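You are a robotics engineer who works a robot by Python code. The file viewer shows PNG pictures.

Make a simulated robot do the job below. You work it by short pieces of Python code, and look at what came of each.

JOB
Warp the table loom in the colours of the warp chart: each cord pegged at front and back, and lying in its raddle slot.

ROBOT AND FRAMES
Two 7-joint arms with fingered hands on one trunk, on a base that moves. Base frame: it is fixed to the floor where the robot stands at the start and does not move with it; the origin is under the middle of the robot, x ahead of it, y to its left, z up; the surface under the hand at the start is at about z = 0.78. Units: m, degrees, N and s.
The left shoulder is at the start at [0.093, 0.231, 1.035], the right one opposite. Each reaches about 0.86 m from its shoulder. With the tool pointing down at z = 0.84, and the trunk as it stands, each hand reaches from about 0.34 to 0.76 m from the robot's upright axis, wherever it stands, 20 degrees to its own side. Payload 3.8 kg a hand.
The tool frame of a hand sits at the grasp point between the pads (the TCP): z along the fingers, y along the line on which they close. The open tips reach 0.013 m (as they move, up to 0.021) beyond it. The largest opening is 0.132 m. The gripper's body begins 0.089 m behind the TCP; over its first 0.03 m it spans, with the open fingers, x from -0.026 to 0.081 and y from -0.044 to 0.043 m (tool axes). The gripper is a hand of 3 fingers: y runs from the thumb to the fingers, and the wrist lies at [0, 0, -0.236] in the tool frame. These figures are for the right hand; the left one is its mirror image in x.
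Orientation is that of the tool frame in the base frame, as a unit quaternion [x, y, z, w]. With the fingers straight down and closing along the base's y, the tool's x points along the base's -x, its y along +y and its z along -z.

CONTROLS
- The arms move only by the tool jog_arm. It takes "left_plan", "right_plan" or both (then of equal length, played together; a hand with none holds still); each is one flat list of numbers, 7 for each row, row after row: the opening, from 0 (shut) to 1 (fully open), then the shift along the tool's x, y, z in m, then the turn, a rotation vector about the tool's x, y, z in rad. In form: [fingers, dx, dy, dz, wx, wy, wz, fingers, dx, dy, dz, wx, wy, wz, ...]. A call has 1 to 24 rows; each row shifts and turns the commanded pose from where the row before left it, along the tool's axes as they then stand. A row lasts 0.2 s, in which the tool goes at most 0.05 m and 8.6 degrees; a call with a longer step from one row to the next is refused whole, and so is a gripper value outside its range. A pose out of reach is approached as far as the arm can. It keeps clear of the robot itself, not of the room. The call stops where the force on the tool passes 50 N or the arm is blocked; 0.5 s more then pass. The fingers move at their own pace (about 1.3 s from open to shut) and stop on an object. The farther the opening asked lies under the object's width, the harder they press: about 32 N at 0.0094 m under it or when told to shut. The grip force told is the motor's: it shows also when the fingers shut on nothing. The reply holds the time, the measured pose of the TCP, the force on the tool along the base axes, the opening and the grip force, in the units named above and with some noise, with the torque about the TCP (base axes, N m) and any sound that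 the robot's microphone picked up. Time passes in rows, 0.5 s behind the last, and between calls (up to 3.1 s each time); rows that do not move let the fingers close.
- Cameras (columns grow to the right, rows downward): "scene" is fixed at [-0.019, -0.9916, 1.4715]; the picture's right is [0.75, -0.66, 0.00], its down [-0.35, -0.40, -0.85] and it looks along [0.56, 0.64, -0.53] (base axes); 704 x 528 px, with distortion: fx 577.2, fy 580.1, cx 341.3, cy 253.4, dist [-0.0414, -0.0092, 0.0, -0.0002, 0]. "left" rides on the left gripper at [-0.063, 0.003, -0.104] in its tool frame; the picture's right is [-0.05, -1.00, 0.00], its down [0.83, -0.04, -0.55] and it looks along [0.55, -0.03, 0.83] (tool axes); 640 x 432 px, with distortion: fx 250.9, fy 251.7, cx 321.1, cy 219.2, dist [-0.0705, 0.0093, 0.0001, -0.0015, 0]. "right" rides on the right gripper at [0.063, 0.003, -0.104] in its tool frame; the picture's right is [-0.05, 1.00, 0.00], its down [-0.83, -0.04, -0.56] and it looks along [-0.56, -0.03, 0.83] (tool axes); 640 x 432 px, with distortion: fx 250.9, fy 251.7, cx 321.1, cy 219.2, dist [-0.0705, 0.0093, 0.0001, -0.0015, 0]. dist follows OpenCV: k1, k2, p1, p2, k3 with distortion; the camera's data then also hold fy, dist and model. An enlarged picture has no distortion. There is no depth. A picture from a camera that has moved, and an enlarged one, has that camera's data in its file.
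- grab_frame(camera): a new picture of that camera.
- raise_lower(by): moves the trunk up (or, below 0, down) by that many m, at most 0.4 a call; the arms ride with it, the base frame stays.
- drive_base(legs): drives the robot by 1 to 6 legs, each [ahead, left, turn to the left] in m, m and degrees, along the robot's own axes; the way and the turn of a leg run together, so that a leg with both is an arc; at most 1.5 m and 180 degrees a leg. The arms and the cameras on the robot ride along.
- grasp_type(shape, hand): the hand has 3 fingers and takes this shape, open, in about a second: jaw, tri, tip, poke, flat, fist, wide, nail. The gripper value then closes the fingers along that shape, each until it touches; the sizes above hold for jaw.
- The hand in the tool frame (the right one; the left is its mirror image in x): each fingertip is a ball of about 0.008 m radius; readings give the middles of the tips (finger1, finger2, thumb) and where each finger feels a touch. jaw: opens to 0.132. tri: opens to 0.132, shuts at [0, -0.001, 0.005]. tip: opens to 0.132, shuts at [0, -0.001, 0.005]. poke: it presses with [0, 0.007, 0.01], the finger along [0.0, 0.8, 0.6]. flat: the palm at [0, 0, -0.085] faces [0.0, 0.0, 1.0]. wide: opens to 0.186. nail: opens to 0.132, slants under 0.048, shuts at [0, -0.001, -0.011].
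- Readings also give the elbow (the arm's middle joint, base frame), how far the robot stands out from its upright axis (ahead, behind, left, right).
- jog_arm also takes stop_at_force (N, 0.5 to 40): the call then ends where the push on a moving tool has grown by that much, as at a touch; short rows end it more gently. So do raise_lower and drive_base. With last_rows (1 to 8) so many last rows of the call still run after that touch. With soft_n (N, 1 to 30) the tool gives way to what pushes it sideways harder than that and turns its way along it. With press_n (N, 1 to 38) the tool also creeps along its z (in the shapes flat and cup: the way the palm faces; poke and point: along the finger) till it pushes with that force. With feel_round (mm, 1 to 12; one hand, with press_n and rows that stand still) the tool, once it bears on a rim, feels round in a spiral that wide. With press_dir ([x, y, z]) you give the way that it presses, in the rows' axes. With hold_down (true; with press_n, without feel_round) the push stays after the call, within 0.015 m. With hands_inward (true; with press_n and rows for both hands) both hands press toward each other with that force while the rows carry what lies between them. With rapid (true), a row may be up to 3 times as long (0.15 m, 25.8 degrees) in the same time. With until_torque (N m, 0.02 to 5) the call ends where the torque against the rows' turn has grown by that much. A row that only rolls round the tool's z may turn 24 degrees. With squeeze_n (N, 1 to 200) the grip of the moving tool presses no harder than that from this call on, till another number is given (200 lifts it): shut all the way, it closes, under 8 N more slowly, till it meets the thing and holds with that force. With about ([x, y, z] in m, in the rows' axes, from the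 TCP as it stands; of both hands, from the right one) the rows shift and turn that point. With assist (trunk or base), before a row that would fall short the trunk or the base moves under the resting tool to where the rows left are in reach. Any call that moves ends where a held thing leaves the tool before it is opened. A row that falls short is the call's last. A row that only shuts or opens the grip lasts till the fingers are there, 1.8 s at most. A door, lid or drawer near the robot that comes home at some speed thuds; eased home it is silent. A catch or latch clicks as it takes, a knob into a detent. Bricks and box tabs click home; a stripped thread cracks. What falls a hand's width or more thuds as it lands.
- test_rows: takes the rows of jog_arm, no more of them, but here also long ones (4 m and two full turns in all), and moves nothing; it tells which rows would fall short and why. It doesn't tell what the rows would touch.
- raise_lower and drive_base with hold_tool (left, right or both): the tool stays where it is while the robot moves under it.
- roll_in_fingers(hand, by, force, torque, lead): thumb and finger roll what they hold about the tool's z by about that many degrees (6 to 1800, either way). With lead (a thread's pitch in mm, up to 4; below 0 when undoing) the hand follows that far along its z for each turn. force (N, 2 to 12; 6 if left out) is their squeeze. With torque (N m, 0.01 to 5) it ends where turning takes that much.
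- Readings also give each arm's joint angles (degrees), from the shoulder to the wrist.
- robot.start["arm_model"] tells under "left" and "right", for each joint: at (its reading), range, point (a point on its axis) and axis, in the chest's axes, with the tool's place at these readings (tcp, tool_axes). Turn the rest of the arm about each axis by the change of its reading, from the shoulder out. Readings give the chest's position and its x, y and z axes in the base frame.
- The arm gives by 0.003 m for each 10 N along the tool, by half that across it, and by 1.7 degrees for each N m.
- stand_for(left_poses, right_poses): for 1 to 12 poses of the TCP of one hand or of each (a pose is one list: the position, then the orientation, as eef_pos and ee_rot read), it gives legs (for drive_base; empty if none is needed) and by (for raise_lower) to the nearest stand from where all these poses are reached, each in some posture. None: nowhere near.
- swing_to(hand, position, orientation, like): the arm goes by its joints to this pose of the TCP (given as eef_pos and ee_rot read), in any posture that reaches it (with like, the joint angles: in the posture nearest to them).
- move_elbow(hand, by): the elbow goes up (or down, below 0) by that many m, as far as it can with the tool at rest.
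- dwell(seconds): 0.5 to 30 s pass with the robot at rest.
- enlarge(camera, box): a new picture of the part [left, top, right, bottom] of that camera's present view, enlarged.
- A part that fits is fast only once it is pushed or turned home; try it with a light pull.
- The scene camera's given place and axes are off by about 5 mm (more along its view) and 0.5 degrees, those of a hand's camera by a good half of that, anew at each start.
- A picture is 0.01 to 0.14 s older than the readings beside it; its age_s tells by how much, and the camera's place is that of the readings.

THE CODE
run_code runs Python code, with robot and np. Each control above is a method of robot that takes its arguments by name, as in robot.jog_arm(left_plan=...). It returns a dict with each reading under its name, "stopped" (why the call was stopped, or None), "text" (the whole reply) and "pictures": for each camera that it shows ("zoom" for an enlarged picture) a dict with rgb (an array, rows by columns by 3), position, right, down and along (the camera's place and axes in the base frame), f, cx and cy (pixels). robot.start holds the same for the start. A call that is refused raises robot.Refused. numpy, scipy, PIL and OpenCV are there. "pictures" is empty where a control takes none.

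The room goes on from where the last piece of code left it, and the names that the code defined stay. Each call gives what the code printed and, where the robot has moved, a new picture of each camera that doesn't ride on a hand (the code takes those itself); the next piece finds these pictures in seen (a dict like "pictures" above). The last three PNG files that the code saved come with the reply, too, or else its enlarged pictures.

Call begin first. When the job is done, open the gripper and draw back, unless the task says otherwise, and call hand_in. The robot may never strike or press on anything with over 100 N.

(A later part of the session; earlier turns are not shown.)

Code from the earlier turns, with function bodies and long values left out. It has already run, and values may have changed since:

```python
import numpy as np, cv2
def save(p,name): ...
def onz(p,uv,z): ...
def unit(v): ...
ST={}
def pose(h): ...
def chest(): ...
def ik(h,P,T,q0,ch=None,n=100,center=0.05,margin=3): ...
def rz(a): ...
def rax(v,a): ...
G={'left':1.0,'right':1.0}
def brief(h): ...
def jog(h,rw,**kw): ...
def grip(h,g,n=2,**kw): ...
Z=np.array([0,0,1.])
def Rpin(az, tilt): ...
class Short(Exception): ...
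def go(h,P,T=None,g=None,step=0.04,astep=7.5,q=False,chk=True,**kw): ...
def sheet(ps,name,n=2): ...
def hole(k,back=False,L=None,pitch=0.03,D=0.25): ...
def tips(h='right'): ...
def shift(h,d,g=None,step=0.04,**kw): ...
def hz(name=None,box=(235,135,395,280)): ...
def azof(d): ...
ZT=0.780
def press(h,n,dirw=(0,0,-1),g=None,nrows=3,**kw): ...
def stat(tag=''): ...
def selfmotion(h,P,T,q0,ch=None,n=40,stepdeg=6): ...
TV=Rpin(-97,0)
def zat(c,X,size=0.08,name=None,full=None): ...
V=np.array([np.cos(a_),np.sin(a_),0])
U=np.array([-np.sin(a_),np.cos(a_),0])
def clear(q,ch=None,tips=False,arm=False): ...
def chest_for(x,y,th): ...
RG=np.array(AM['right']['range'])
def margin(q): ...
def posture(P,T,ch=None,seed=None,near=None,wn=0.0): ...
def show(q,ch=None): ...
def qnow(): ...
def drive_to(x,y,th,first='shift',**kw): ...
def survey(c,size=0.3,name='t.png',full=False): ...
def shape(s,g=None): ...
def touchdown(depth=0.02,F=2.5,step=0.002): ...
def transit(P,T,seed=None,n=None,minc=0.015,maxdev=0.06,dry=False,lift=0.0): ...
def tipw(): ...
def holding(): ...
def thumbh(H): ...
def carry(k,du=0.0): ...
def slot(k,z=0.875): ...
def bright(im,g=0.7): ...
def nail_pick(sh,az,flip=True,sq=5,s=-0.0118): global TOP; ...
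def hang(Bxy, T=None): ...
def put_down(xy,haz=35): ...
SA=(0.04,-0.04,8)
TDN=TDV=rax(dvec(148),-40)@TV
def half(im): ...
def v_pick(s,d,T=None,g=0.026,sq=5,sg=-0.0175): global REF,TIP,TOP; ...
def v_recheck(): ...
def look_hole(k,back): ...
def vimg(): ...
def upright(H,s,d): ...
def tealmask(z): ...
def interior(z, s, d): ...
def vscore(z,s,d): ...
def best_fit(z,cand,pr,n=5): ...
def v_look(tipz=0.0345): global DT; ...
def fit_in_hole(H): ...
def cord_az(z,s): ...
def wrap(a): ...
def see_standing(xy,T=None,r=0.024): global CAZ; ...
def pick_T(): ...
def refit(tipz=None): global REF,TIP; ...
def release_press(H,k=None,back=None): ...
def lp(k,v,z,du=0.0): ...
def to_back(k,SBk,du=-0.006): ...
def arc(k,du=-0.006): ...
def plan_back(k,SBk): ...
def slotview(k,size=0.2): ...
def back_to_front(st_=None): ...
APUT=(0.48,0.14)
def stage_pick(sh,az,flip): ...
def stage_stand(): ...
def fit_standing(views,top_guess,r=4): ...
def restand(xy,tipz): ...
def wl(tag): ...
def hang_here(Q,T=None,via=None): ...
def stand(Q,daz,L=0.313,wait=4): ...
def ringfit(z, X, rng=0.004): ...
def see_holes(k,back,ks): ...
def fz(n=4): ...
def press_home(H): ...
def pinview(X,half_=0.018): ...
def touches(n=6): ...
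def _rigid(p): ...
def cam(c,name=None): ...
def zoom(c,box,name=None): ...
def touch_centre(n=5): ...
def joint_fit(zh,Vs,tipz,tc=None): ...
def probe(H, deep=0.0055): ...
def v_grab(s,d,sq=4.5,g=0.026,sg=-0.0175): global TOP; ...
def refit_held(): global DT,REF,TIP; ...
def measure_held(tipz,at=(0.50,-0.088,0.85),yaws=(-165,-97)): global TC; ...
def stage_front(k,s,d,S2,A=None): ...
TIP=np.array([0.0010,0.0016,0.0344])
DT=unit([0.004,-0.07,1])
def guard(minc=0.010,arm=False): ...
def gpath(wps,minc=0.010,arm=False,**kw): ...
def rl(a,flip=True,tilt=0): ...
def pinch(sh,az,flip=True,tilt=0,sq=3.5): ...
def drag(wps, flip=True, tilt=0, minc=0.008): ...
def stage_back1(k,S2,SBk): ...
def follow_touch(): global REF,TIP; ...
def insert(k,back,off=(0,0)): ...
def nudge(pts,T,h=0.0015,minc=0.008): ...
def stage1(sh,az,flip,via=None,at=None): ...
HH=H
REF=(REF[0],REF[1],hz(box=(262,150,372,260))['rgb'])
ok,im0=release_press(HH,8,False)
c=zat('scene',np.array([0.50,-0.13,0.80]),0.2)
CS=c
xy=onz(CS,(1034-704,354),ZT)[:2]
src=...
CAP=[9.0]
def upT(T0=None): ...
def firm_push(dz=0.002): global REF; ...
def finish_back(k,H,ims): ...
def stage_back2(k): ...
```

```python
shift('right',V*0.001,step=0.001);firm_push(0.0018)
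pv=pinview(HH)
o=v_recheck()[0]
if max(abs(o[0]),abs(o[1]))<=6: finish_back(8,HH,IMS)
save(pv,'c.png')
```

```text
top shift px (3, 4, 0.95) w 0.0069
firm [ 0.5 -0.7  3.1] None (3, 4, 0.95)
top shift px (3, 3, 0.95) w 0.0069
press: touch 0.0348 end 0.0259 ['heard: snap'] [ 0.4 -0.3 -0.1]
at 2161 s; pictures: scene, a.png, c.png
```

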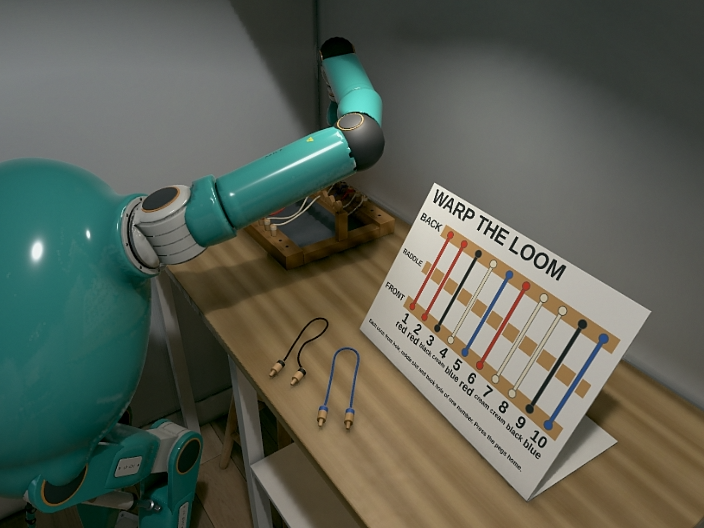

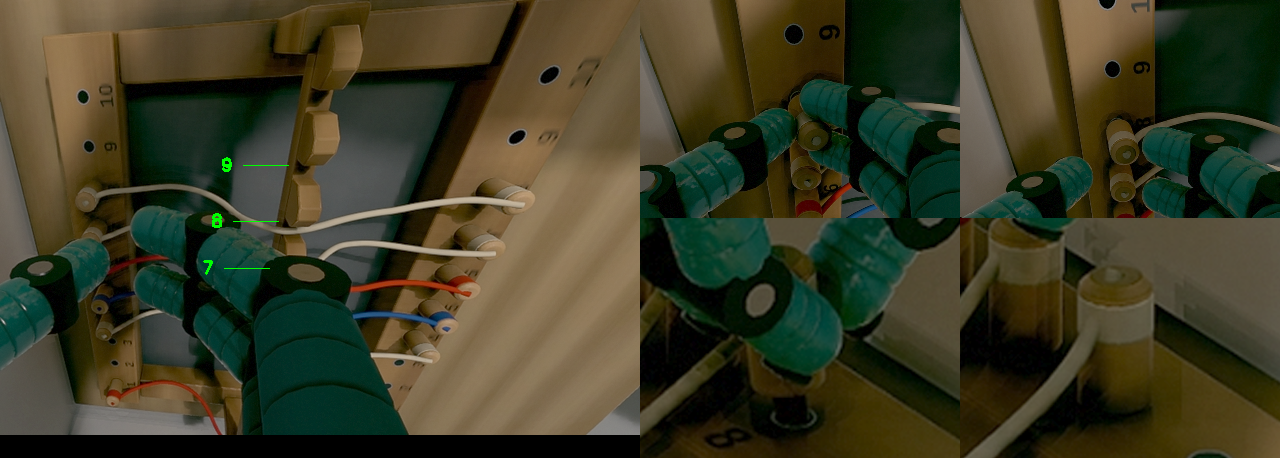

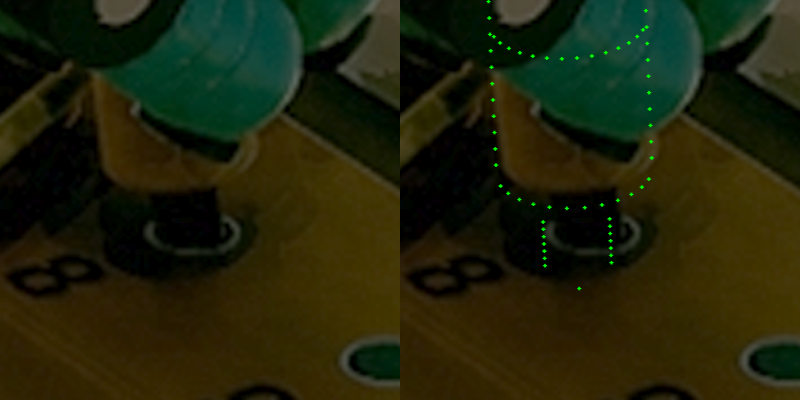

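```python
grip('right',0.4)
transit([0.745,-0.19,0.95],rax(U,-5)@TV)
transit([0.77,-0.31,0.915],Rpin(-70,36))
z=survey([0.76,-0.42],0.36,full=True);print(show(qnow()))
for P,T in (([0.785,-0.36,0.794],Rpin(-80,25)),([0.785,-0.36,0.794],Rpin(-75,35)),([0.76,-0.28,0.794],Rpin(-80,20)),([0.70,-0.24,0.794],Rpin(-80,10)),([0.62,-0.22,0.794],Rpin(-80,10))):
    print(P,show(posture(np.array(P),T)))
```

```text
[ 151   99 -118  102 -102  104   32] m10 elbow [ 0.53 -0.4   1.13] arm (0.092, 'fore', 'chart') all (0.07, 'hand10', 'backwall')
[0.785, -0.36, 0.794] [ 137  100 -123   91  -95   83   33] m23 elbow [ 0.53 -0.41  1.1 ] arm (0.029, 'fore', 'chart') all (0.029, 'fore', 'chart')
[0.785, -0.36, 0.794] [ 133   98 -120   97 -105   87   37] m26 elbow [ 0.54 -0.41  1.1 ] arm (0.041, 'fore', 'chart') all (0.032, 'hand9', 'table')
[0.76, -0.28, 0.794] [ 135   97 -116   98  -91   84   43] m30 elbow [ 0.54 -0.4   1.11] arm (0.059, 'fore', 'chart') all (0.04, 'hand9', 'table')
[0.7, -0.24, 0.794] [ 129  104 -106  112  -86   83   49] m32 elbow [ 0.51 -0.43  1.1 ] arm (0.068, 'fore', 'chart') all (0.016, 'hand5', 'raddle')
[0.62, -0.22, 0.794] [119 109 -93 130 -87  85  63] m14 elbow [ 0.5  -0.45  1.1 ] arm (0.098, 'fore', 'chart') all (0.038, 'hand10', 'raddle')
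at 2165 s; pictures: scene, t.png
```

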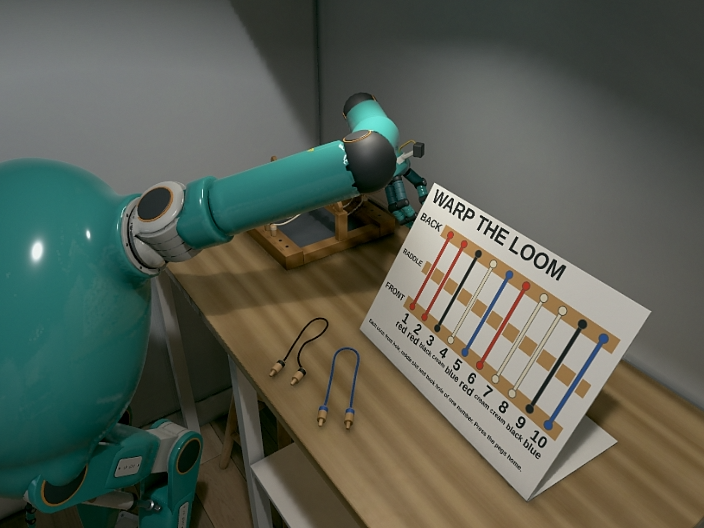

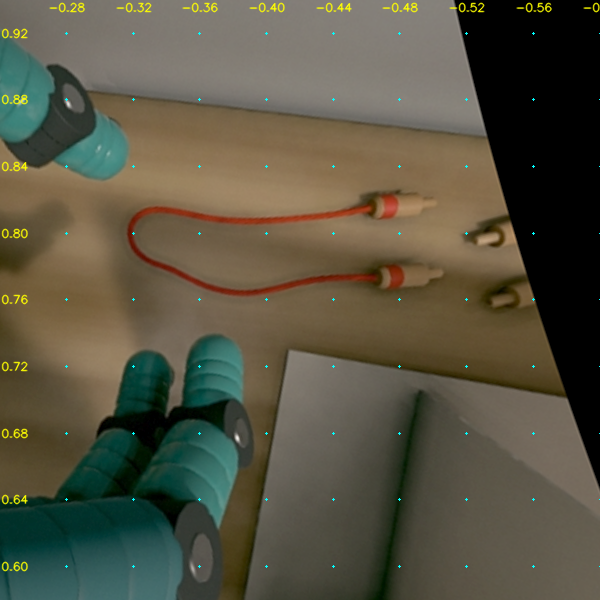

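```python
src='''
def rake(pts,T,F=2.0,minc=0.008,dry=False,lift=True):
    # the lowest fingertip follows pts on the table
    shape('tip');grip('right',0.02,squeeze_n=4)
    ft=np.array(ST['right_fingertips']);o=ft[(ft@T.T)[:,2].argmin()];Ps=[np.array([*w,ZT+0.008])-T@o for w in pts]
    q=None
    for P in Ps:
        q=posture(P,T,None,q,q,0.3) if q is not None else posture(P,T,None,None,qnow(),0.05)
        if q is None or clear(q)[0]<minc: raise Short('rake path %s %s'%(P,show(q)))
        if dry: print(show(q))
    if dry: return
    if np.linalg.norm(pose('right')[0]-Ps[0]-Z*0.03)>0.06: transit(Ps[0]+Z*0.05,T,minc=0.01)
    go('right',Ps[0]+Z*0.012,T,q=True,step=0.012,stop_at_force=5);guard(minc,True)
    touchdown(0.02);print('tips',(tips()[:,2]-ZT).round(4));press('right',F,nrows=2)
    for P in Ps[1:]:
        p,R=pose('right');d=(P-p)*[1,1,0];n=max(1,int(np.ceil(np.linalg.norm(d)/0.007)))
        jog('right',[[G['right'],*(R.T@d/n),0,0,0]]*n,press_n=F,press_dir=[float(x) for x in R.T@-Z]);guard(minc,True)
        if ST['stopped']: brief('right');raise Short(ST['stopped'])
    stat('raked')
    if lift: shift('right',[0,0,0.04],step=0.012)
'''
exec(src);open('lib35.py','w').write(src)
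pts=[(0.787,-0.365),(0.78,-0.30),(0.74,-0.268),(0.68,-0.258),(0.62,-0.24)]
rake(pts,Rpin(-80,22),dry=True)
rake(pts,Rpin(-80,22))
grip('right',0.5);transit([0.70,-0.30,0.92],Rpin(-75,30))
z=survey([0.72,-0.34],0.36,full=True)
```

```text
[ 142  100 -129   86  -91   80   27] m18 elbow [ 0.53 -0.41  1.11] arm (0.02, 'fore', 'chart') all (0.02, 'fore', 'chart')
[ 137   95 -121   90  -90   83   36] m25 elbow [ 0.55 -0.39  1.11] arm (0.051, 'fore', 'chart') all (0.039, 'hand10', 'backwall')
[ 137   96 -118  101  -92   86   46] m28 elbow [ 0.54 -0.39  1.11] arm (0.065, 'fore', 'chart') all (0.033, 'hand5', 'raddle')
[ 136  102 -114  115  -94   90   55] m25 elbow [ 0.52 -0.42  1.1 ] arm (0.079, 'fore', 'chart') all (0.018, 'hand5', 'raddle')
[ 135  104 -111  129  -93   93   66] m15 elbow [ 0.51 -0.43  1.1 ] arm (0.096, 'fore', 'chart') all (0.041, 'hand4', 'raddle')
tips [0.019  0.0105 0.0155]
raked p [ 0.6308 -0.2472  0.8002] F [0.5, 1.1, 2.5] w 0.0017 gf 0.1 tipz [0.0202 0.0106 0.0168] touch [None, [-0.0154, 0.0084, 0.0152], None] 
Traceback (most recent call last):
  File "code184", line 26, in <module>
    grip('right',0.5);transit([0.70,-0.30,0.92],Rpin(-75,30))
                      ~~~~~~~^^^^^^^^^^^^^^^^^^^^^^^^^^^^^^^^
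Short: no posture for [0.7, -0.3, 0.92]
at 2186 s; pictures: scene
```

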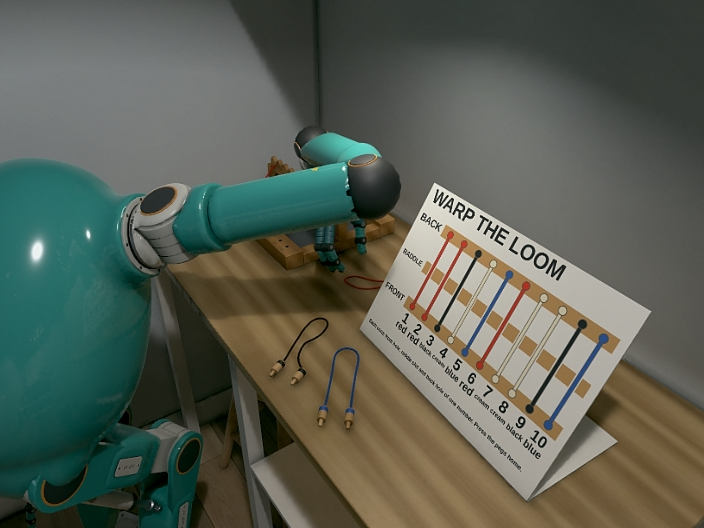

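```python
go('right',[0.66,-0.26,0.88],Rpin(-85,15),q=True,step=0.02);guard()
drive_to(0.05,-0.05,10,first='shift',hold_tool='right');guard()
grip('right',0.9);transit([0.68,-0.29,0.92],Rpin(-85,22))
z=survey([0.70,-0.30],0.30,full=True)
```

```text
base [0.0474, -0.0478, 9.7] chest z 1.0103
at 2194 s; pictures: scene, t.png
```

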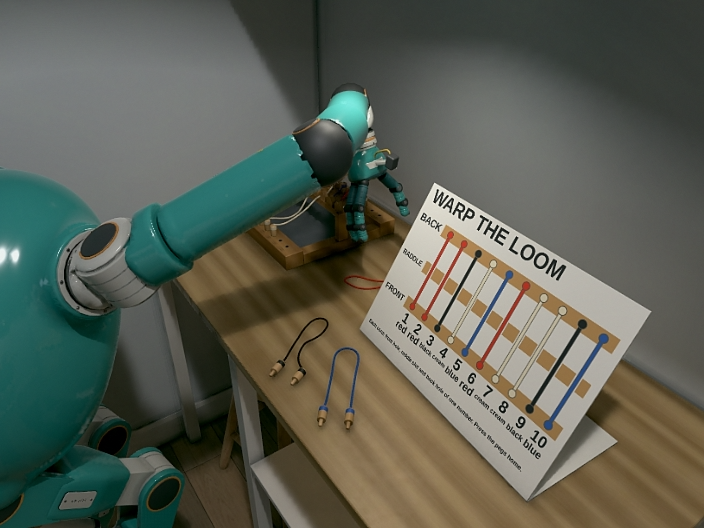

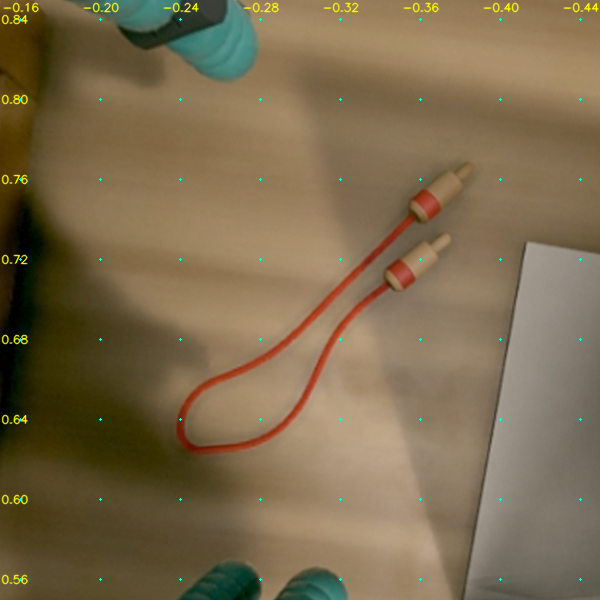

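```python
pts=[(0.648,-0.272),(0.60,-0.235),(0.53,-0.205),(0.48,-0.17)]
rake(pts,Rpin(-60,18),dry=True)
rake(pts,Rpin(-60,18))
grip('right',0.9);transit([0.58,-0.24,0.92],Rpin(-85,15))
z=survey([0.58,-0.24],0.28,full=True)
```

```text
[ 134   76 -109  101  -91   79   31] m35 elbow [ 0.44 -0.44  1.11] arm (0.11, 'fore', 'chart') all (0.044, 'hand9', 'table')
[ 138   75 -110  111  -90   80   42] m32 elbow [ 0.45 -0.43  1.12] arm (0.145, 'fore', 'chart') all (0.044, 'hand10', 'raddle')
[ 140   73 -110  125  -90   82   57] m19 elbow [ 0.45 -0.42  1.13] arm (0.177, 'fore', 'chart') all (0.021, 'hand10', 'frame')
[ 143   67 -110  131  -87   81   69] m12 elbow [ 0.46 -0.38  1.15] arm (0.163, 'upper', 'shelf') all (0.013, 'hand10', 'frame')
tips [0.0176 0.0096 0.0143]
raked p [ 0.4925 -0.1751  0.7989] F [0.4, -0.3, 2.8] w 0.0019 gf 0.0 tipz [0.0182 0.0101 0.0149] touch [None, [-0.0161, 0.0056, 0.0138], None]
at 2217 s; pictures: scene, t.png
```

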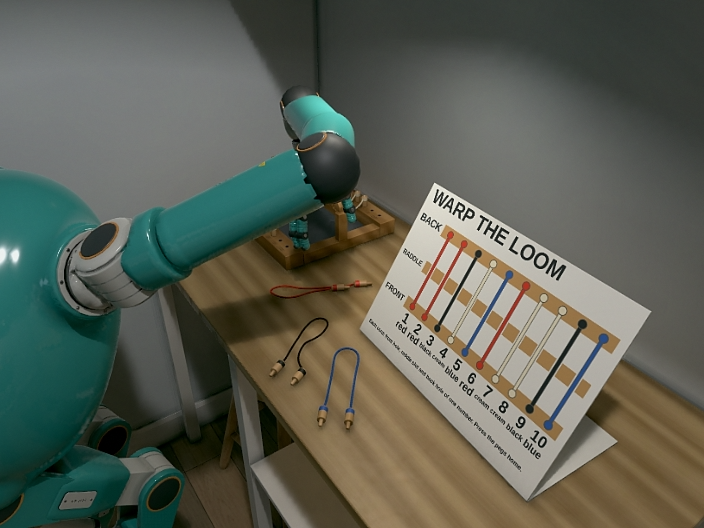

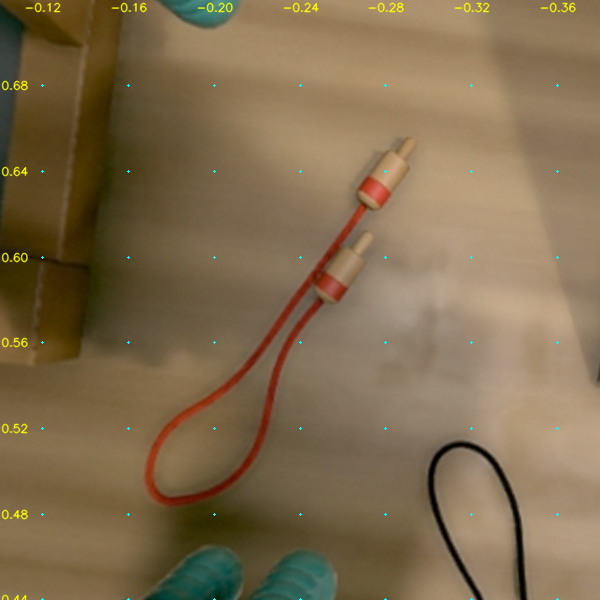

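```python
drive_to(*SA,hold_tool='right')
print(show(posture(np.array([0.54,-0.17,1.0]),TDN)),'\n',show(posture(np.array([0.636,-0.278,0.78]),Rpin(-33,0))))
s,d=stage1([0.646,-0.285],-33,False,via=(0.54,-0.17),at=(0.505,-0.12))
```

```text
base [0.0428, -0.0401, 8.2] chest z 1.0123
[145 106 -88 127 -66  59  68] m17 elbow [ 0.29 -0.54  1.12] arm (0.167, 'fore', 'shelf') all (0.146, 'hand0', 'shelf') 
 [ 129   80 -105   94  -75   73  -12] m41 elbow [ 0.41 -0.46  1.1 ] arm (0.07, 'fore', 'chart') all (0.032, 'hand10', 'table')
peg [ 0.6453 -0.286 ] -37.2 0.96
nail [-0.1  0.   1.4] [0.0073 0.0071 0.0102] w 0.0101 2.8 None
picked t 2235.6 w 0.0101 gf 2.8 tips z [-0.0115, -0.0106, -0.0113]
up t 2237.3 w 0.0101 gf 3.0 tips z [-0.0115, -0.0106, -0.0113]
tilted t 2239.4 w 0.01 gf 2.6 tips z [-0.0115, -0.0106, -0.0113]
hanging t 2243.5 w 0.01 gf 3.2 tips z [-0.0115, -0.0106, -0.0113]
stood t 2262.0 w 0.01 gf 3.1 tips z [-0.0115, -0.0106, -0.0113]
standing [ 0.5062 -0.0425  0.792 ] [ 0.009  0.001 -1.   ] 0.98 cord az 96.0
at 2279 s; pictures: scene, a.png
```

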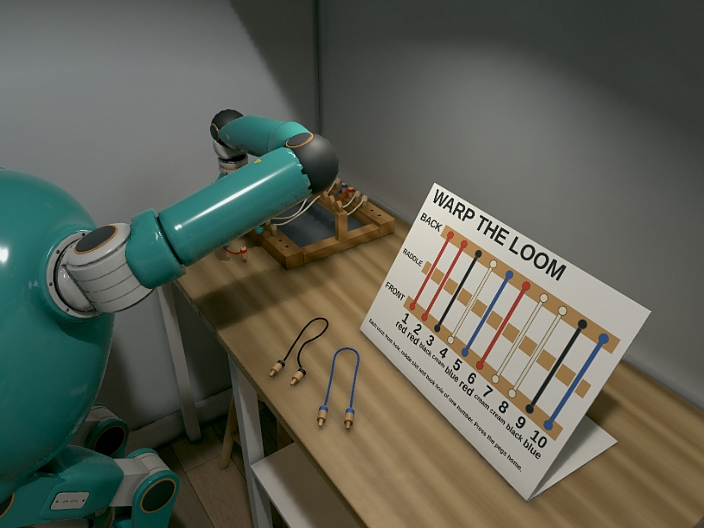

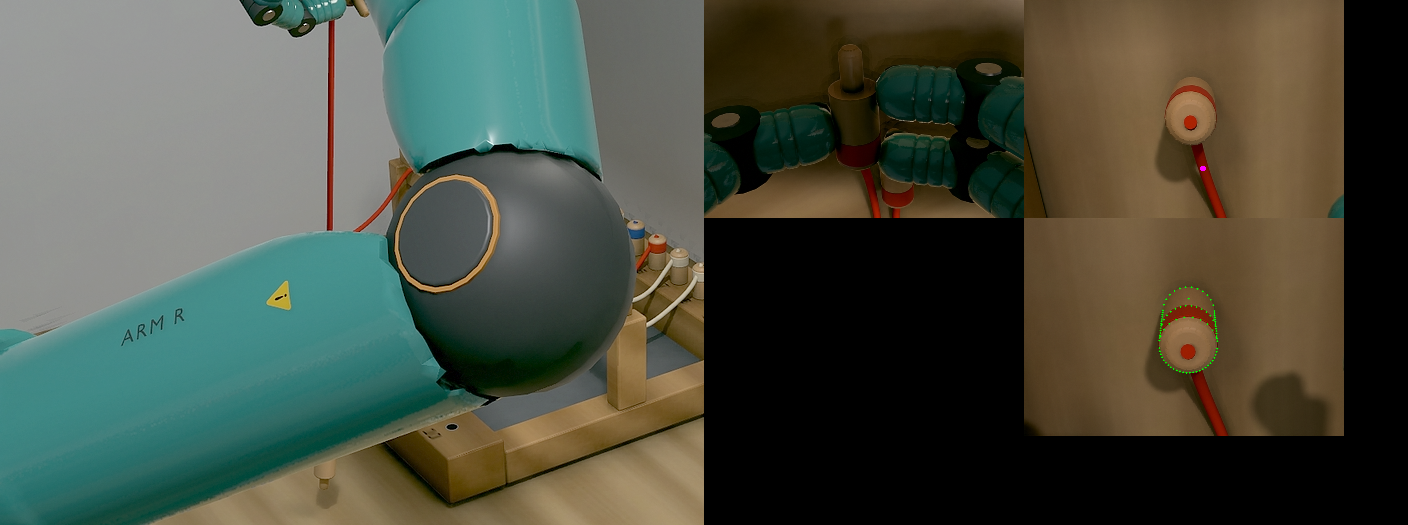

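```python
S2=(0.485,-0.035)
def stage_front(k,s,d,S2,A=None):
    im=v_grab(s,d);save(im,'v.png')
    hang(APUT if A is None else A);stand(S2,azof(hole(k)-np.array([*S2,0])),wait=6)
    transit(hole(k)-TV@TIP+Z*0.06+U*0.01,TV);holding()
    follow_touch();H,ok,ims=insert(k,False);globals()['IMS']=ims
    if not ok: sheet(ims+[pinview(H)],'a.png',3);raise Short('check the insertion')
    finish_front(k,H,ims,S2)
def finish_front(k,H,ims,S2):
    ok,im0=release_press(H,k,False);shift('right',[0,0,0.03])
    c=zat('scene',np.array([S2[0],S2[1],0.80]),0.2);globals()['CS']=c
    sheet([bright(c['rgb']),np.hstack([ims[1],im0])],'a.png')
    if not ok: raise Short('no snap')
stage_front(2,s,d,S2)
```

```text
V 0.98 tz 0.0339 w [0.0078, 0.0078, 0.0078, 0.0078] gf 4.3
joint d [-0.009 -0.065  0.998] tip [-0.0001  0.0016  0.0328] offs [ 1.4 -0.6 -0.4  0.8]
  refit d [-0.018 -0.061  0.998] tip [-0.0005  0.0017  0.0332] grip [0.  3.5 3.7] touch [0.  3.7] offs [ 1.  -0.7 -0.2  0.4]
stood t 2329.1 w 0.0077 gf 4.4 tips z [0.0045, 0.0051, 0.0025]
top shift px (-1, 0, 0.92) w 0.0077
holes [(2, [-1.7, -0.1], 0.98), (3, [-1.9, -0.1], 0.96)]
holes [(3, [-1.2, -0.4], 0.97)]
rest [0.3 0.1 5.1]
probe [0.0038] [([-0.5, -1.3, -1.5], [-0.8, 0.8, 0.9], False), ([-0.9, -0.9, -2.9], [-0.7, 0.7, 2.6], False)]
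top shift px (2, 0, 0.97) w 0.0079
Traceback (most recent call last):
  File "code188", line 14, in <module>
    stage_front(2,s,d,S2)
    ~~~~~~~~~~~^^^^^^^^^^
  File "code188", line 7, in stage_front
    if not ok: sheet(ims+[pinview(H)],'a.png',3);raise Short('check the insertion')
                                                 ^^^^^^^^^^^^^^^^^^^^^^^^^^^^^^^^^^
Short: check the insertion
at 2343 s; pictures: scene, v.png
```

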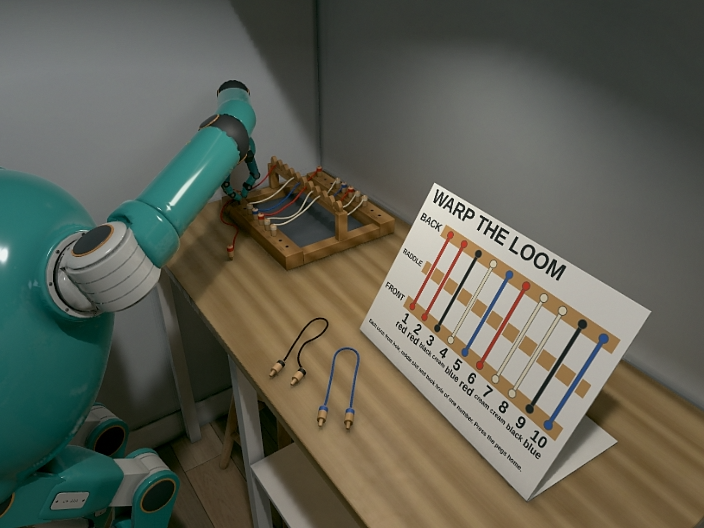

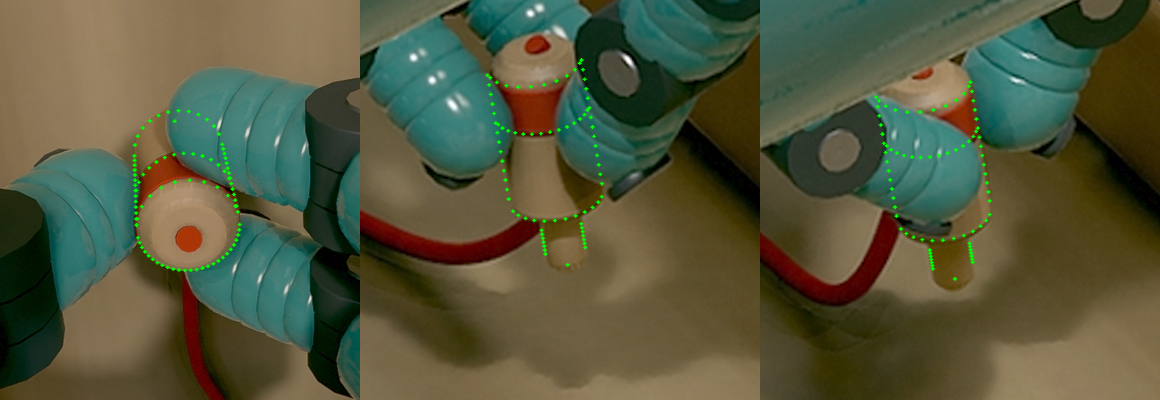

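```python
save(pinview(HH,0.02),'a.png');print(fz(4),(tipw()-HH)*1000)
```

```text
[-0.1 -1.   1.2] [-0.9257 -0.8186 -2.9553]
at 2344 s; pictures: scene, a.png
```

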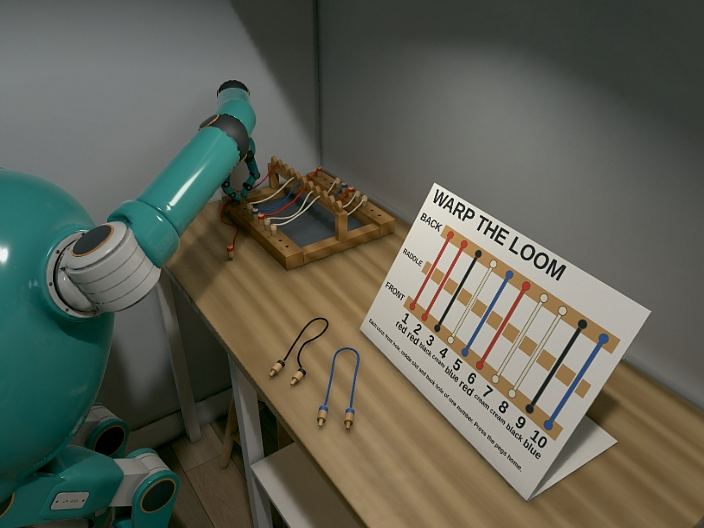

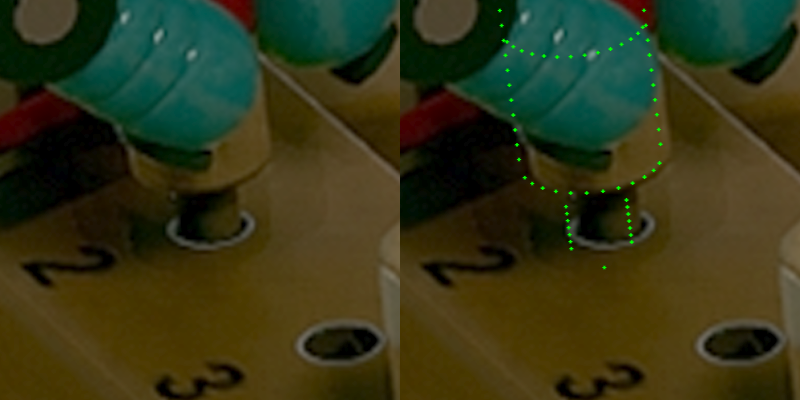

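```python
firm_push(0.002);finish_front(2,HH,IMS,S2)
```

```text
top shift px (7, 1, 0.95) w 0.0057
firm [0.5 0.1 1.7] None (7, 1, 0.95)
press: touch 0.0325 end 0.0268 ['heard: snap'] [ 0.3  0.6 -2. ]
at 2358 s; pictures: scene, a.png
```

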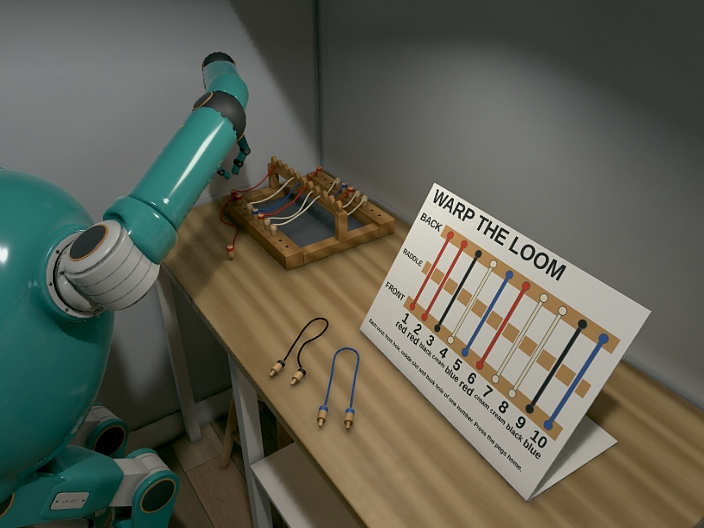

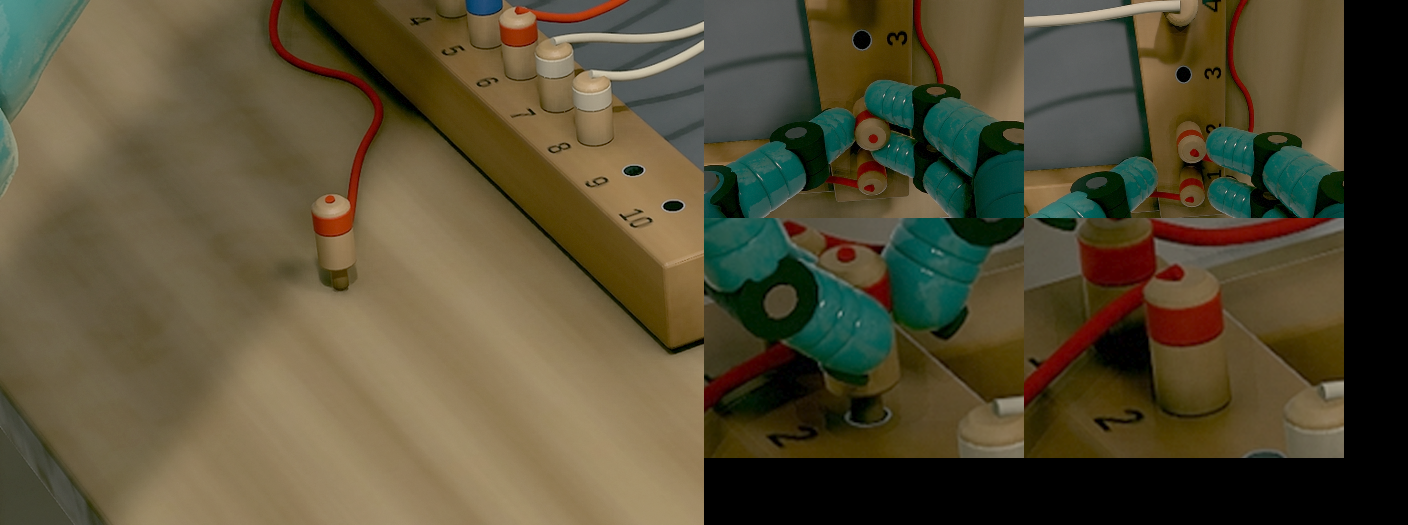

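```python
xy=onz(CS,(341,286),ZT)[:2];print(xy)
for th in (48,52): print(th);plan_back(2,(0.105,-0.04,th))
```

```text
[ 0.4884 -0.0169]
48
   [151  23 -84  65 -81  95  88] m18 elbow [ 0.43 -0.14  1.18] arm (0.133, 'fore', 'shelf') all (0.08, 'hand5', 'leftwall')
   [153  51 -89  98 -75  98 112] m16 elbow [ 0.55 -0.15  1.21] arm (0.092, 'upper', 'shelf') all (0.08, 'hand5', 'leftwall')
   [154  53 -91  86 -85 101  96] m14 elbow [ 0.55 -0.16  1.21] arm (0.066, 'fore', 'shelf') all (0.056, 'hand0', 'shelf')
   [162  81 -99 108 -82 108 107] m6 elbow [ 0.62 -0.15  1.2 ] arm (0.066, 'fore', 'shelf') all (0.056, 'hand0', 'shelf')
   [ 160   84 -103   96  -93  104   91] m10 elbow [ 0.62 -0.16  1.19] arm (0.065, 'fore', 'shelf') all (0.05, 'hand0', 'shelf')
   [ 151   83 -106   72  -85   94   71] m19 elbow [ 0.64 -0.14  1.16] arm (0.099, 'fore', 'shelf') all (0.035, 'hand10', 'backwall')
   [ 143   77 -117   56  -62   90   57] m24 elbow [ 0.64 -0.11  1.14] arm (0.069, 'fore', 'backwall') all (0.014, 'hand10', 'backwall')
   [ 130   80 -104   61  -69   85   61] m30 elbow [ 0.66 -0.12  1.1 ] arm (0.065, 'fore', 'backwall') all (0.012, 'hand10', 'backwall')
52
   [151  23 -84  65 -81  95  88] m18 elbow [ 0.43 -0.14  1.18] arm (0.133, 'fore', 'shelf') all (0.08, 'hand5', 'leftwall')
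   [153  51 -89  98 -75  98 112] m16 elbow [ 0.55 -0.15  1.21] arm (0.092, 'upper', 'shelf') all (0.08, 'hand5', 'leftwall')
   [154  53 -91  86 -85 101  96] m14 elbow [ 0.55 -0.16  1.21] arm (0.066, 'fore', 'shelf') all (0.056, 'hand0', 'shelf')
   unreachable
   unreachable
   [ 150   90 -103   77  -88   97   72] m17 elbow [ 0.64 -0.15  1.15] arm (0.1, 'fore', 'shelf') all (0.035, 'hand10', 'backwall')
   [ 144   85 -115   61  -66   91   60] m23 elbow [ 0.65 -0.12  1.14] arm (0.068, 'fore', 'backwall') all (0.014, 'hand10', 'backwall')
   [ 133   87 -109   66  -68   84   61] m31 elbow [ 0.66 -0.12  1.11] arm (0.065, 'fore', 'backwall') all (0.012, 'hand10', 'backwall')
at 2358 s; pictures: none, as the robot has not moved
```

```python
stage_back1(2,xy,(0.105,-0.04,46))
```

```text
standing [ 0.4878 -0.0175  0.792 ] [ 0.007  0.005 -1.   ] 0.99 cord az 48.0
V 0.97 tz 0.0353 w [0.0049] gf 4.2
joint d [-0.009 -0.047  0.999] tip [0.0006 0.0021 0.0349] offs [2.2 0.6 1.5 0.2]
  refit d [ 0.016 -0.039  0.999] tip [0.0013 0.0023 0.0351] grip [0.8 3.5 5.6] touch [-0.2  3.7] offs [-2.7  1.6  1.5  0. ]
base [0.0871, -0.0419, 27.7] chest z 1.0111
base [0.1072, -0.0417, 46.2] chest z 1.0111
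[154  80 -89 107 -84 111 106] m3 elbow [ 0.62 -0.15  1.18] arm (0.068, 'fore', 'shelf') all (0.056, 'hand0', 'shelf')
[130  78 -90  56 -75  98  60] m17 elbow [ 0.65 -0.12  1.11] arm (0.065, 'fore', 'backwall') all (0.013, 'hand10', 'backwall')
top shift px (2, 2, 0.78) w 0.0045
at 2406 s; pictures: scene, v.png, b.png
```

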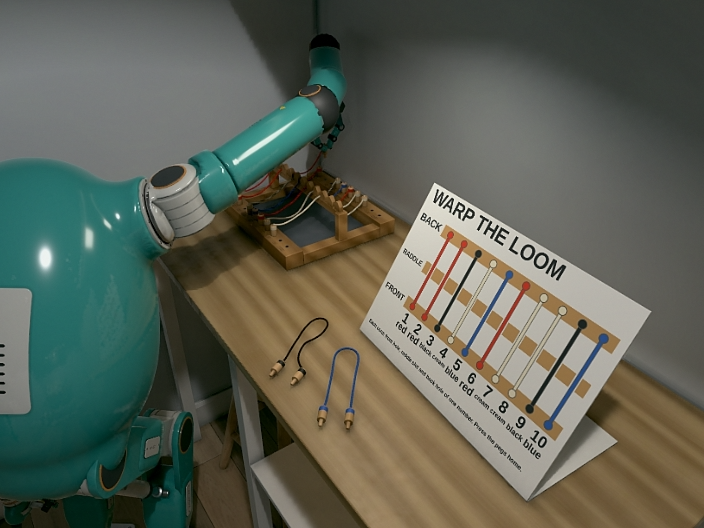

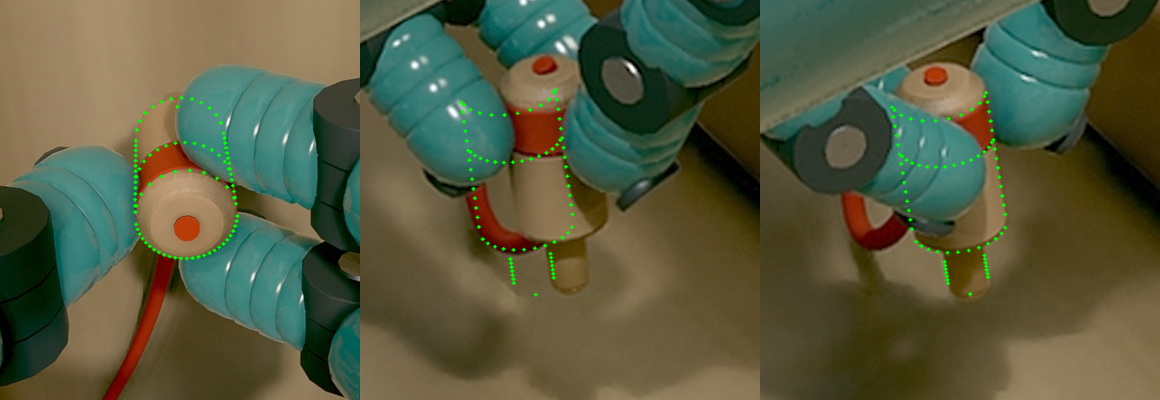

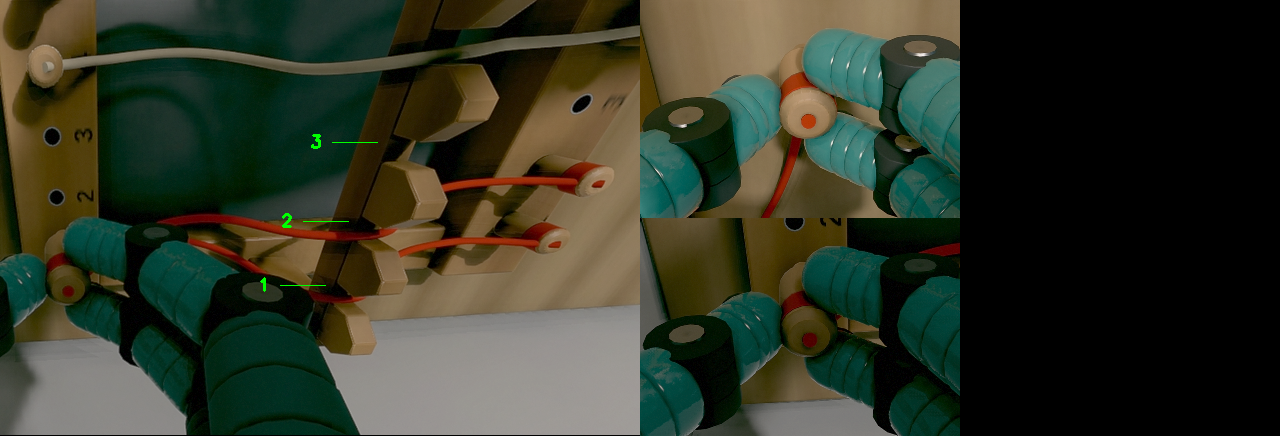

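```python
s_=open('lib26.py').read()
s_=s_[s_.index('def joint_fit'):s_.index('def measure_held')].replace("b=max((edge_score(v,s+(v['right']*a+v['down']*c)*1e-3,d),a,c) for a in np.arange(-3.3,3.4,0.3)","b=max((edge_score(v,s+(v['right']*a+v['down']*c)*1e-3,d)-0.0015*((a-1)**2+(c-0.4)**2),a,c) for a in np.arange(-1.5,3.7,0.3)")
exec(s_);open('lib36.py','w').write(s_)
TIP=np.array([0.0002,0.0021,0.0354]);DT=unit([-0.01,-0.047,1])
stage_back2(2)
```

```text
top shift px (2, 2, 0.78) w 0.0045
holes [(2, [-0.3, -1.4], 0.97), (3, [-0.4, -1.7], 0.97)]
holes [(3, [-1.1, -0.4], 0.97)]
rest [ 0.3 -0.3  6. ]
probe [0.0022] [([-0.8, 1.1, -1.7], [0.2, -0.6, 1.6], False), ([-1.0, 0.1, -4.8], [0.6, -0.5, 2.2], False)]
top shift px (2, 1, 0.92) w 0.0045
press: touch 0.032 end 0.0256 ['heard: snap'] [ 0.5 -0.2  0.7]
at 2431 s; pictures: scene, a.png
```

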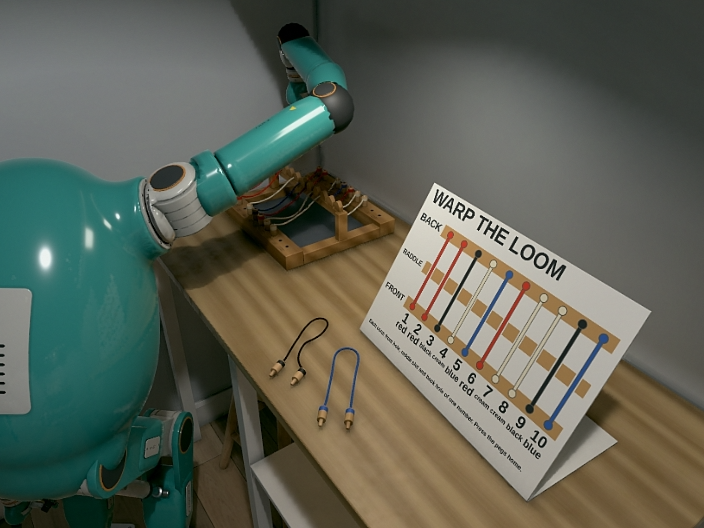

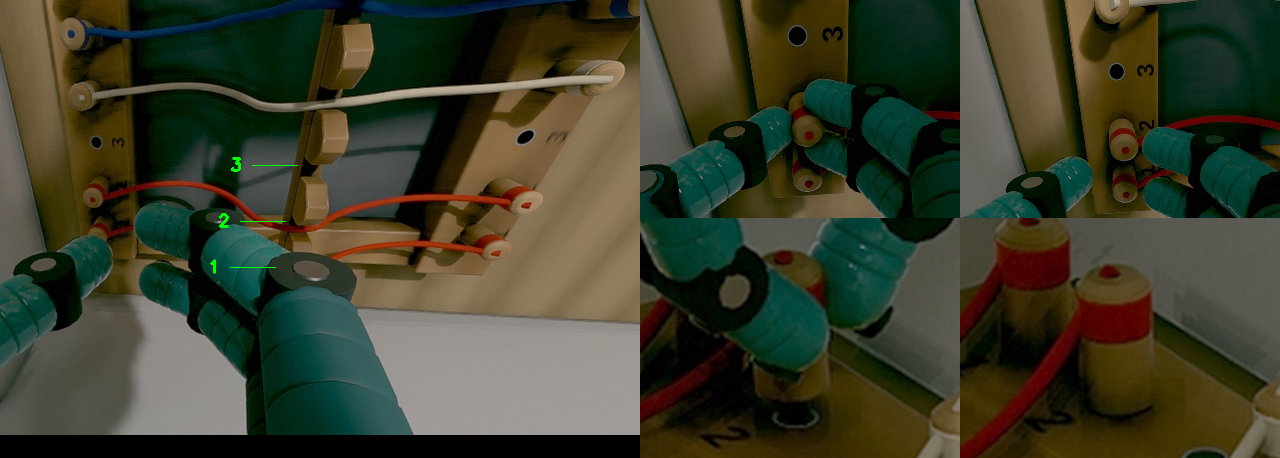

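```python
import time
print(RG.T,chest()[0],ST['robot x, y, heading'])
def Rt(az,tilt,roll): return Rpin(az,tilt)@rz(roll)
def bestq(P,T,ch,seeds):
    best=None
    for s_ in seeds:
        q,e,a=ik('right',P,T,s_,ch,n=60,center=0.01,margin=2)
        if e>0.001 or a>0.5: continue
        for qq in selfmotion('right',P,T,q,ch,n=8,stepdeg=5):
            sc=min(clear(qq,ch,arm=True)[0],margin(qq)*0.005)
            if best is None or sc>best[0]: best=(sc,qq)
    return best
seeds=[np.array([30,126,-70,89,-102,52,43.]),np.array([137,100,-130,80,-114,75,36.]),np.array([135,70,-110,60,-60,70,50.])]
t0=time.time();out=[]
Pn=np.array([0.767,-0.565,0.797])
for st_ in ((0.105,-0.04,36),(0.105,-0.04,46),(0.105,0.0,46),(0.105,-0.04,56),(0.03,-0.35,40),(0.0,-0.55,55)):
    for dz in (0,0.12):
        c,C=chest_for(*st_);ch=(c+Z*dz,C)
        for az,tilt in ((-85,50),(-90,65),(-97,25),(-97,0)):
            if (st_[1]<-0.2)!=(tilt<30): continue
            b=bestq(Pn,Rpin(az,tilt),ch,seeds)
            print(st_,dz,az,tilt,show(b[1],ch) if b else None)
print(time.time()-t0)
```

```text
[[ -66.  -23. -147.    2. -164. -115. -172.]
 [ 170.  147.  147.  144.  164.  115.  172.]] [ 0.1426 -0.0015  1.0112] [0.1073, -0.0417, 46.2]
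(0.105, -0.04, 36) 0 -85 50 [-19 143 -41  86 -66  34  32] m4 elbow [ 0.58 -0.26  1.16] arm (0.014, 'fore', 'chart') all (0.014, 'fore', 'chart')
(0.105, -0.04, 36) 0 -90 65 [-27 135 -21  82 -89  59  51] m12 elbow [ 0.58 -0.29  1.13] arm (0.032, 'fore', 'chart') all (0.009, 'hand9', 'chartfoot')
(0.105, -0.04, 36) 0.12 -85 50 [ 109  105 -141   80 -111   57   48] m6 elbow [ 0.57 -0.38  1.18] arm (-0.02, 'fore', 'chart') all (-0.02, 'fore', 'chart')
(0.105, -0.04, 36) 0.12 -90 65 [ 102   91 -144   73 -108   66   60] m3 elbow [ 0.61 -0.32  1.15] arm (0.018, 'fore', 'chart') all (0.009, 'hand9', 'chartfoot')
(0.105, -0.04, 46) 0 -85 50 [-28 139 -56  88 -42  19  17] m7 elbow [ 0.62 -0.19  1.14] arm (0.036, 'fore', 'chart') all (0.021, 'hand9', 'chartfoot')
(0.105, -0.04, 46) 0 -90 65 [-27 133 -41  85 -82  44  53] m14 elbow [ 0.62 -0.22  1.12] arm (0.064, 'fore', 'chart') all (0.009, 'hand9', 'chartfoot')
(0.105, -0.04, 46) 0.12 -85 50 [-38 115 -17  78 -94  40  52] m27 elbow [ 0.6  -0.31  1.2 ] arm (0.003, 'fore', 'chart') all (0.003, 'fore', 'chart')
(0.105, -0.04, 46) 0.12 -90 65 [  86  100 -139   75 -105   58   62] m8 elbow [ 0.63 -0.29  1.15] arm (0.037, 'fore', 'chart') all (0.009, 'hand9', 'chartfoot')
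(0.105, 0.0, 46) 0 -85 50 [-29 134 -57  82 -35  18   7] m13 elbow [ 0.62 -0.18  1.12] arm (0.038, 'fore', 'chart') all (0.021, 'hand9', 'chartfoot')
(0.105, 0.0, 46) 0 -90 65 [-36 131 -40  80 -76  37  49] m15 elbow [ 0.62 -0.19  1.1 ] arm (0.073, 'fore', 'chart') all (0.009, 'hand9', 'chartfoot')
(0.105, 0.0, 46) 0.12 -85 50 [  85  109 -141   73  -98   37   46] m6 elbow [ 0.6  -0.28  1.18] arm (0.01, 'fore', 'chart') all (0.01, 'fore', 'chart')
(0.105, 0.0, 46) 0.12 -90 65 [  73   99 -132   69 -102   52   58] m15 elbow [ 0.62 -0.26  1.14] arm (0.05, 'fore', 'chart') all (0.009, 'hand9', 'chartfoot')
(0.105, -0.04, 56) 0 -85 50 [-28 128 -68  87 -21  13  -4] m18 elbow [ 0.64 -0.17  1.12] arm (0.042, 'fore', 'chart') all (0.021, 'hand9', 'chartfoot')
(0.105, -0.04, 56) 0 -90 65 [-41 128 -48  84 -69  29  50] m19 elbow [ 0.65 -0.16  1.09] arm (0.085, 'fore', 'chart') all (0.009, 'hand9', 'chartfoot')
(0.105, -0.04, 56) 0.12 -85 50 [  68  109 -142   77  -90   25   52] m5 elbow [ 0.64 -0.24  1.18] arm (0.025, 'fore', 'chart') all (0.021, 'hand9', 'chartfoot')
(0.105, -0.04, 56) 0.12 -90 65 [  59  101 -131   73  -95   44   63] m16 elbow [ 0.65 -0.23  1.14] arm (0.066, 'fore', 'chart') all (0.009, 'hand9', 'chartfoot')
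(0.03, -0.35, 40) 0 -97 25 [ 148   97 -143   76  -81   84   46] m3 elbow [ 0.53 -0.6   1.11] arm (-0.039, 'fore', 'chart') all (-0.039, 'fore', 'chart')
(0.03, -0.35, 40) 0 -97 0 [ -1 133 -22  73 -26  59  14] m13 elbow [ 0.5  -0.59  1.17] arm (-0.01, 'fore', 'chart') all (-0.01, 'fore', 'chart')
(0.03, -0.35, 40) 0.12 -97 25 [ 125   87 -141   71  -72   65   47] m5 elbow [ 0.56 -0.56  1.19] arm (-0.005, 'fore', 'chart') all (-0.005, 'fore', 'chart')
(0.03, -0.35, 40) 0.12 -97 0 [ 130  101 -144   73  -55   52   27] m3 elbow [ 0.53 -0.62  1.2 ] arm (0.004, 'fore', 'chart') all (0.004, 'fore', 'chart')
(0.0, -0.55, 55) 0 -97 25 [ 144   92 -144   67  -71   86   53] m3 elbow [ 0.55 -0.63  1.11] arm (-0.033, 'fore', 'chart') all (-0.033, 'fore', 'chart')
(0.0, -0.55, 55) 0 -97 0 [ -1 133 -21  73 -26  59  29] m13 elbow [ 0.51 -0.66  1.17] arm (-0.005, 'fore', 'chart') all (-0.005, 'fore', 'chart')
(0.0, -0.55, 55) 0.12 -97 25 [ 121   83 -141   62  -61   69   52] m5 elbow [ 0.57 -0.59  1.18] arm (-0.006, 'fore', 'chart') all (-0.006, 'fore', 'chart')
(0.0, -0.55, 55) 0.12 -97 0 [ 126  102 -138   74  -57   53   43] m9 elbow [ 0.55 -0.69  1.2 ] arm (0.011, 'fore', 'chart') all (0.011, 'fore', 'chart')
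13.015263319015503
at 2431 s; pictures: none, as the robot has not moved
```

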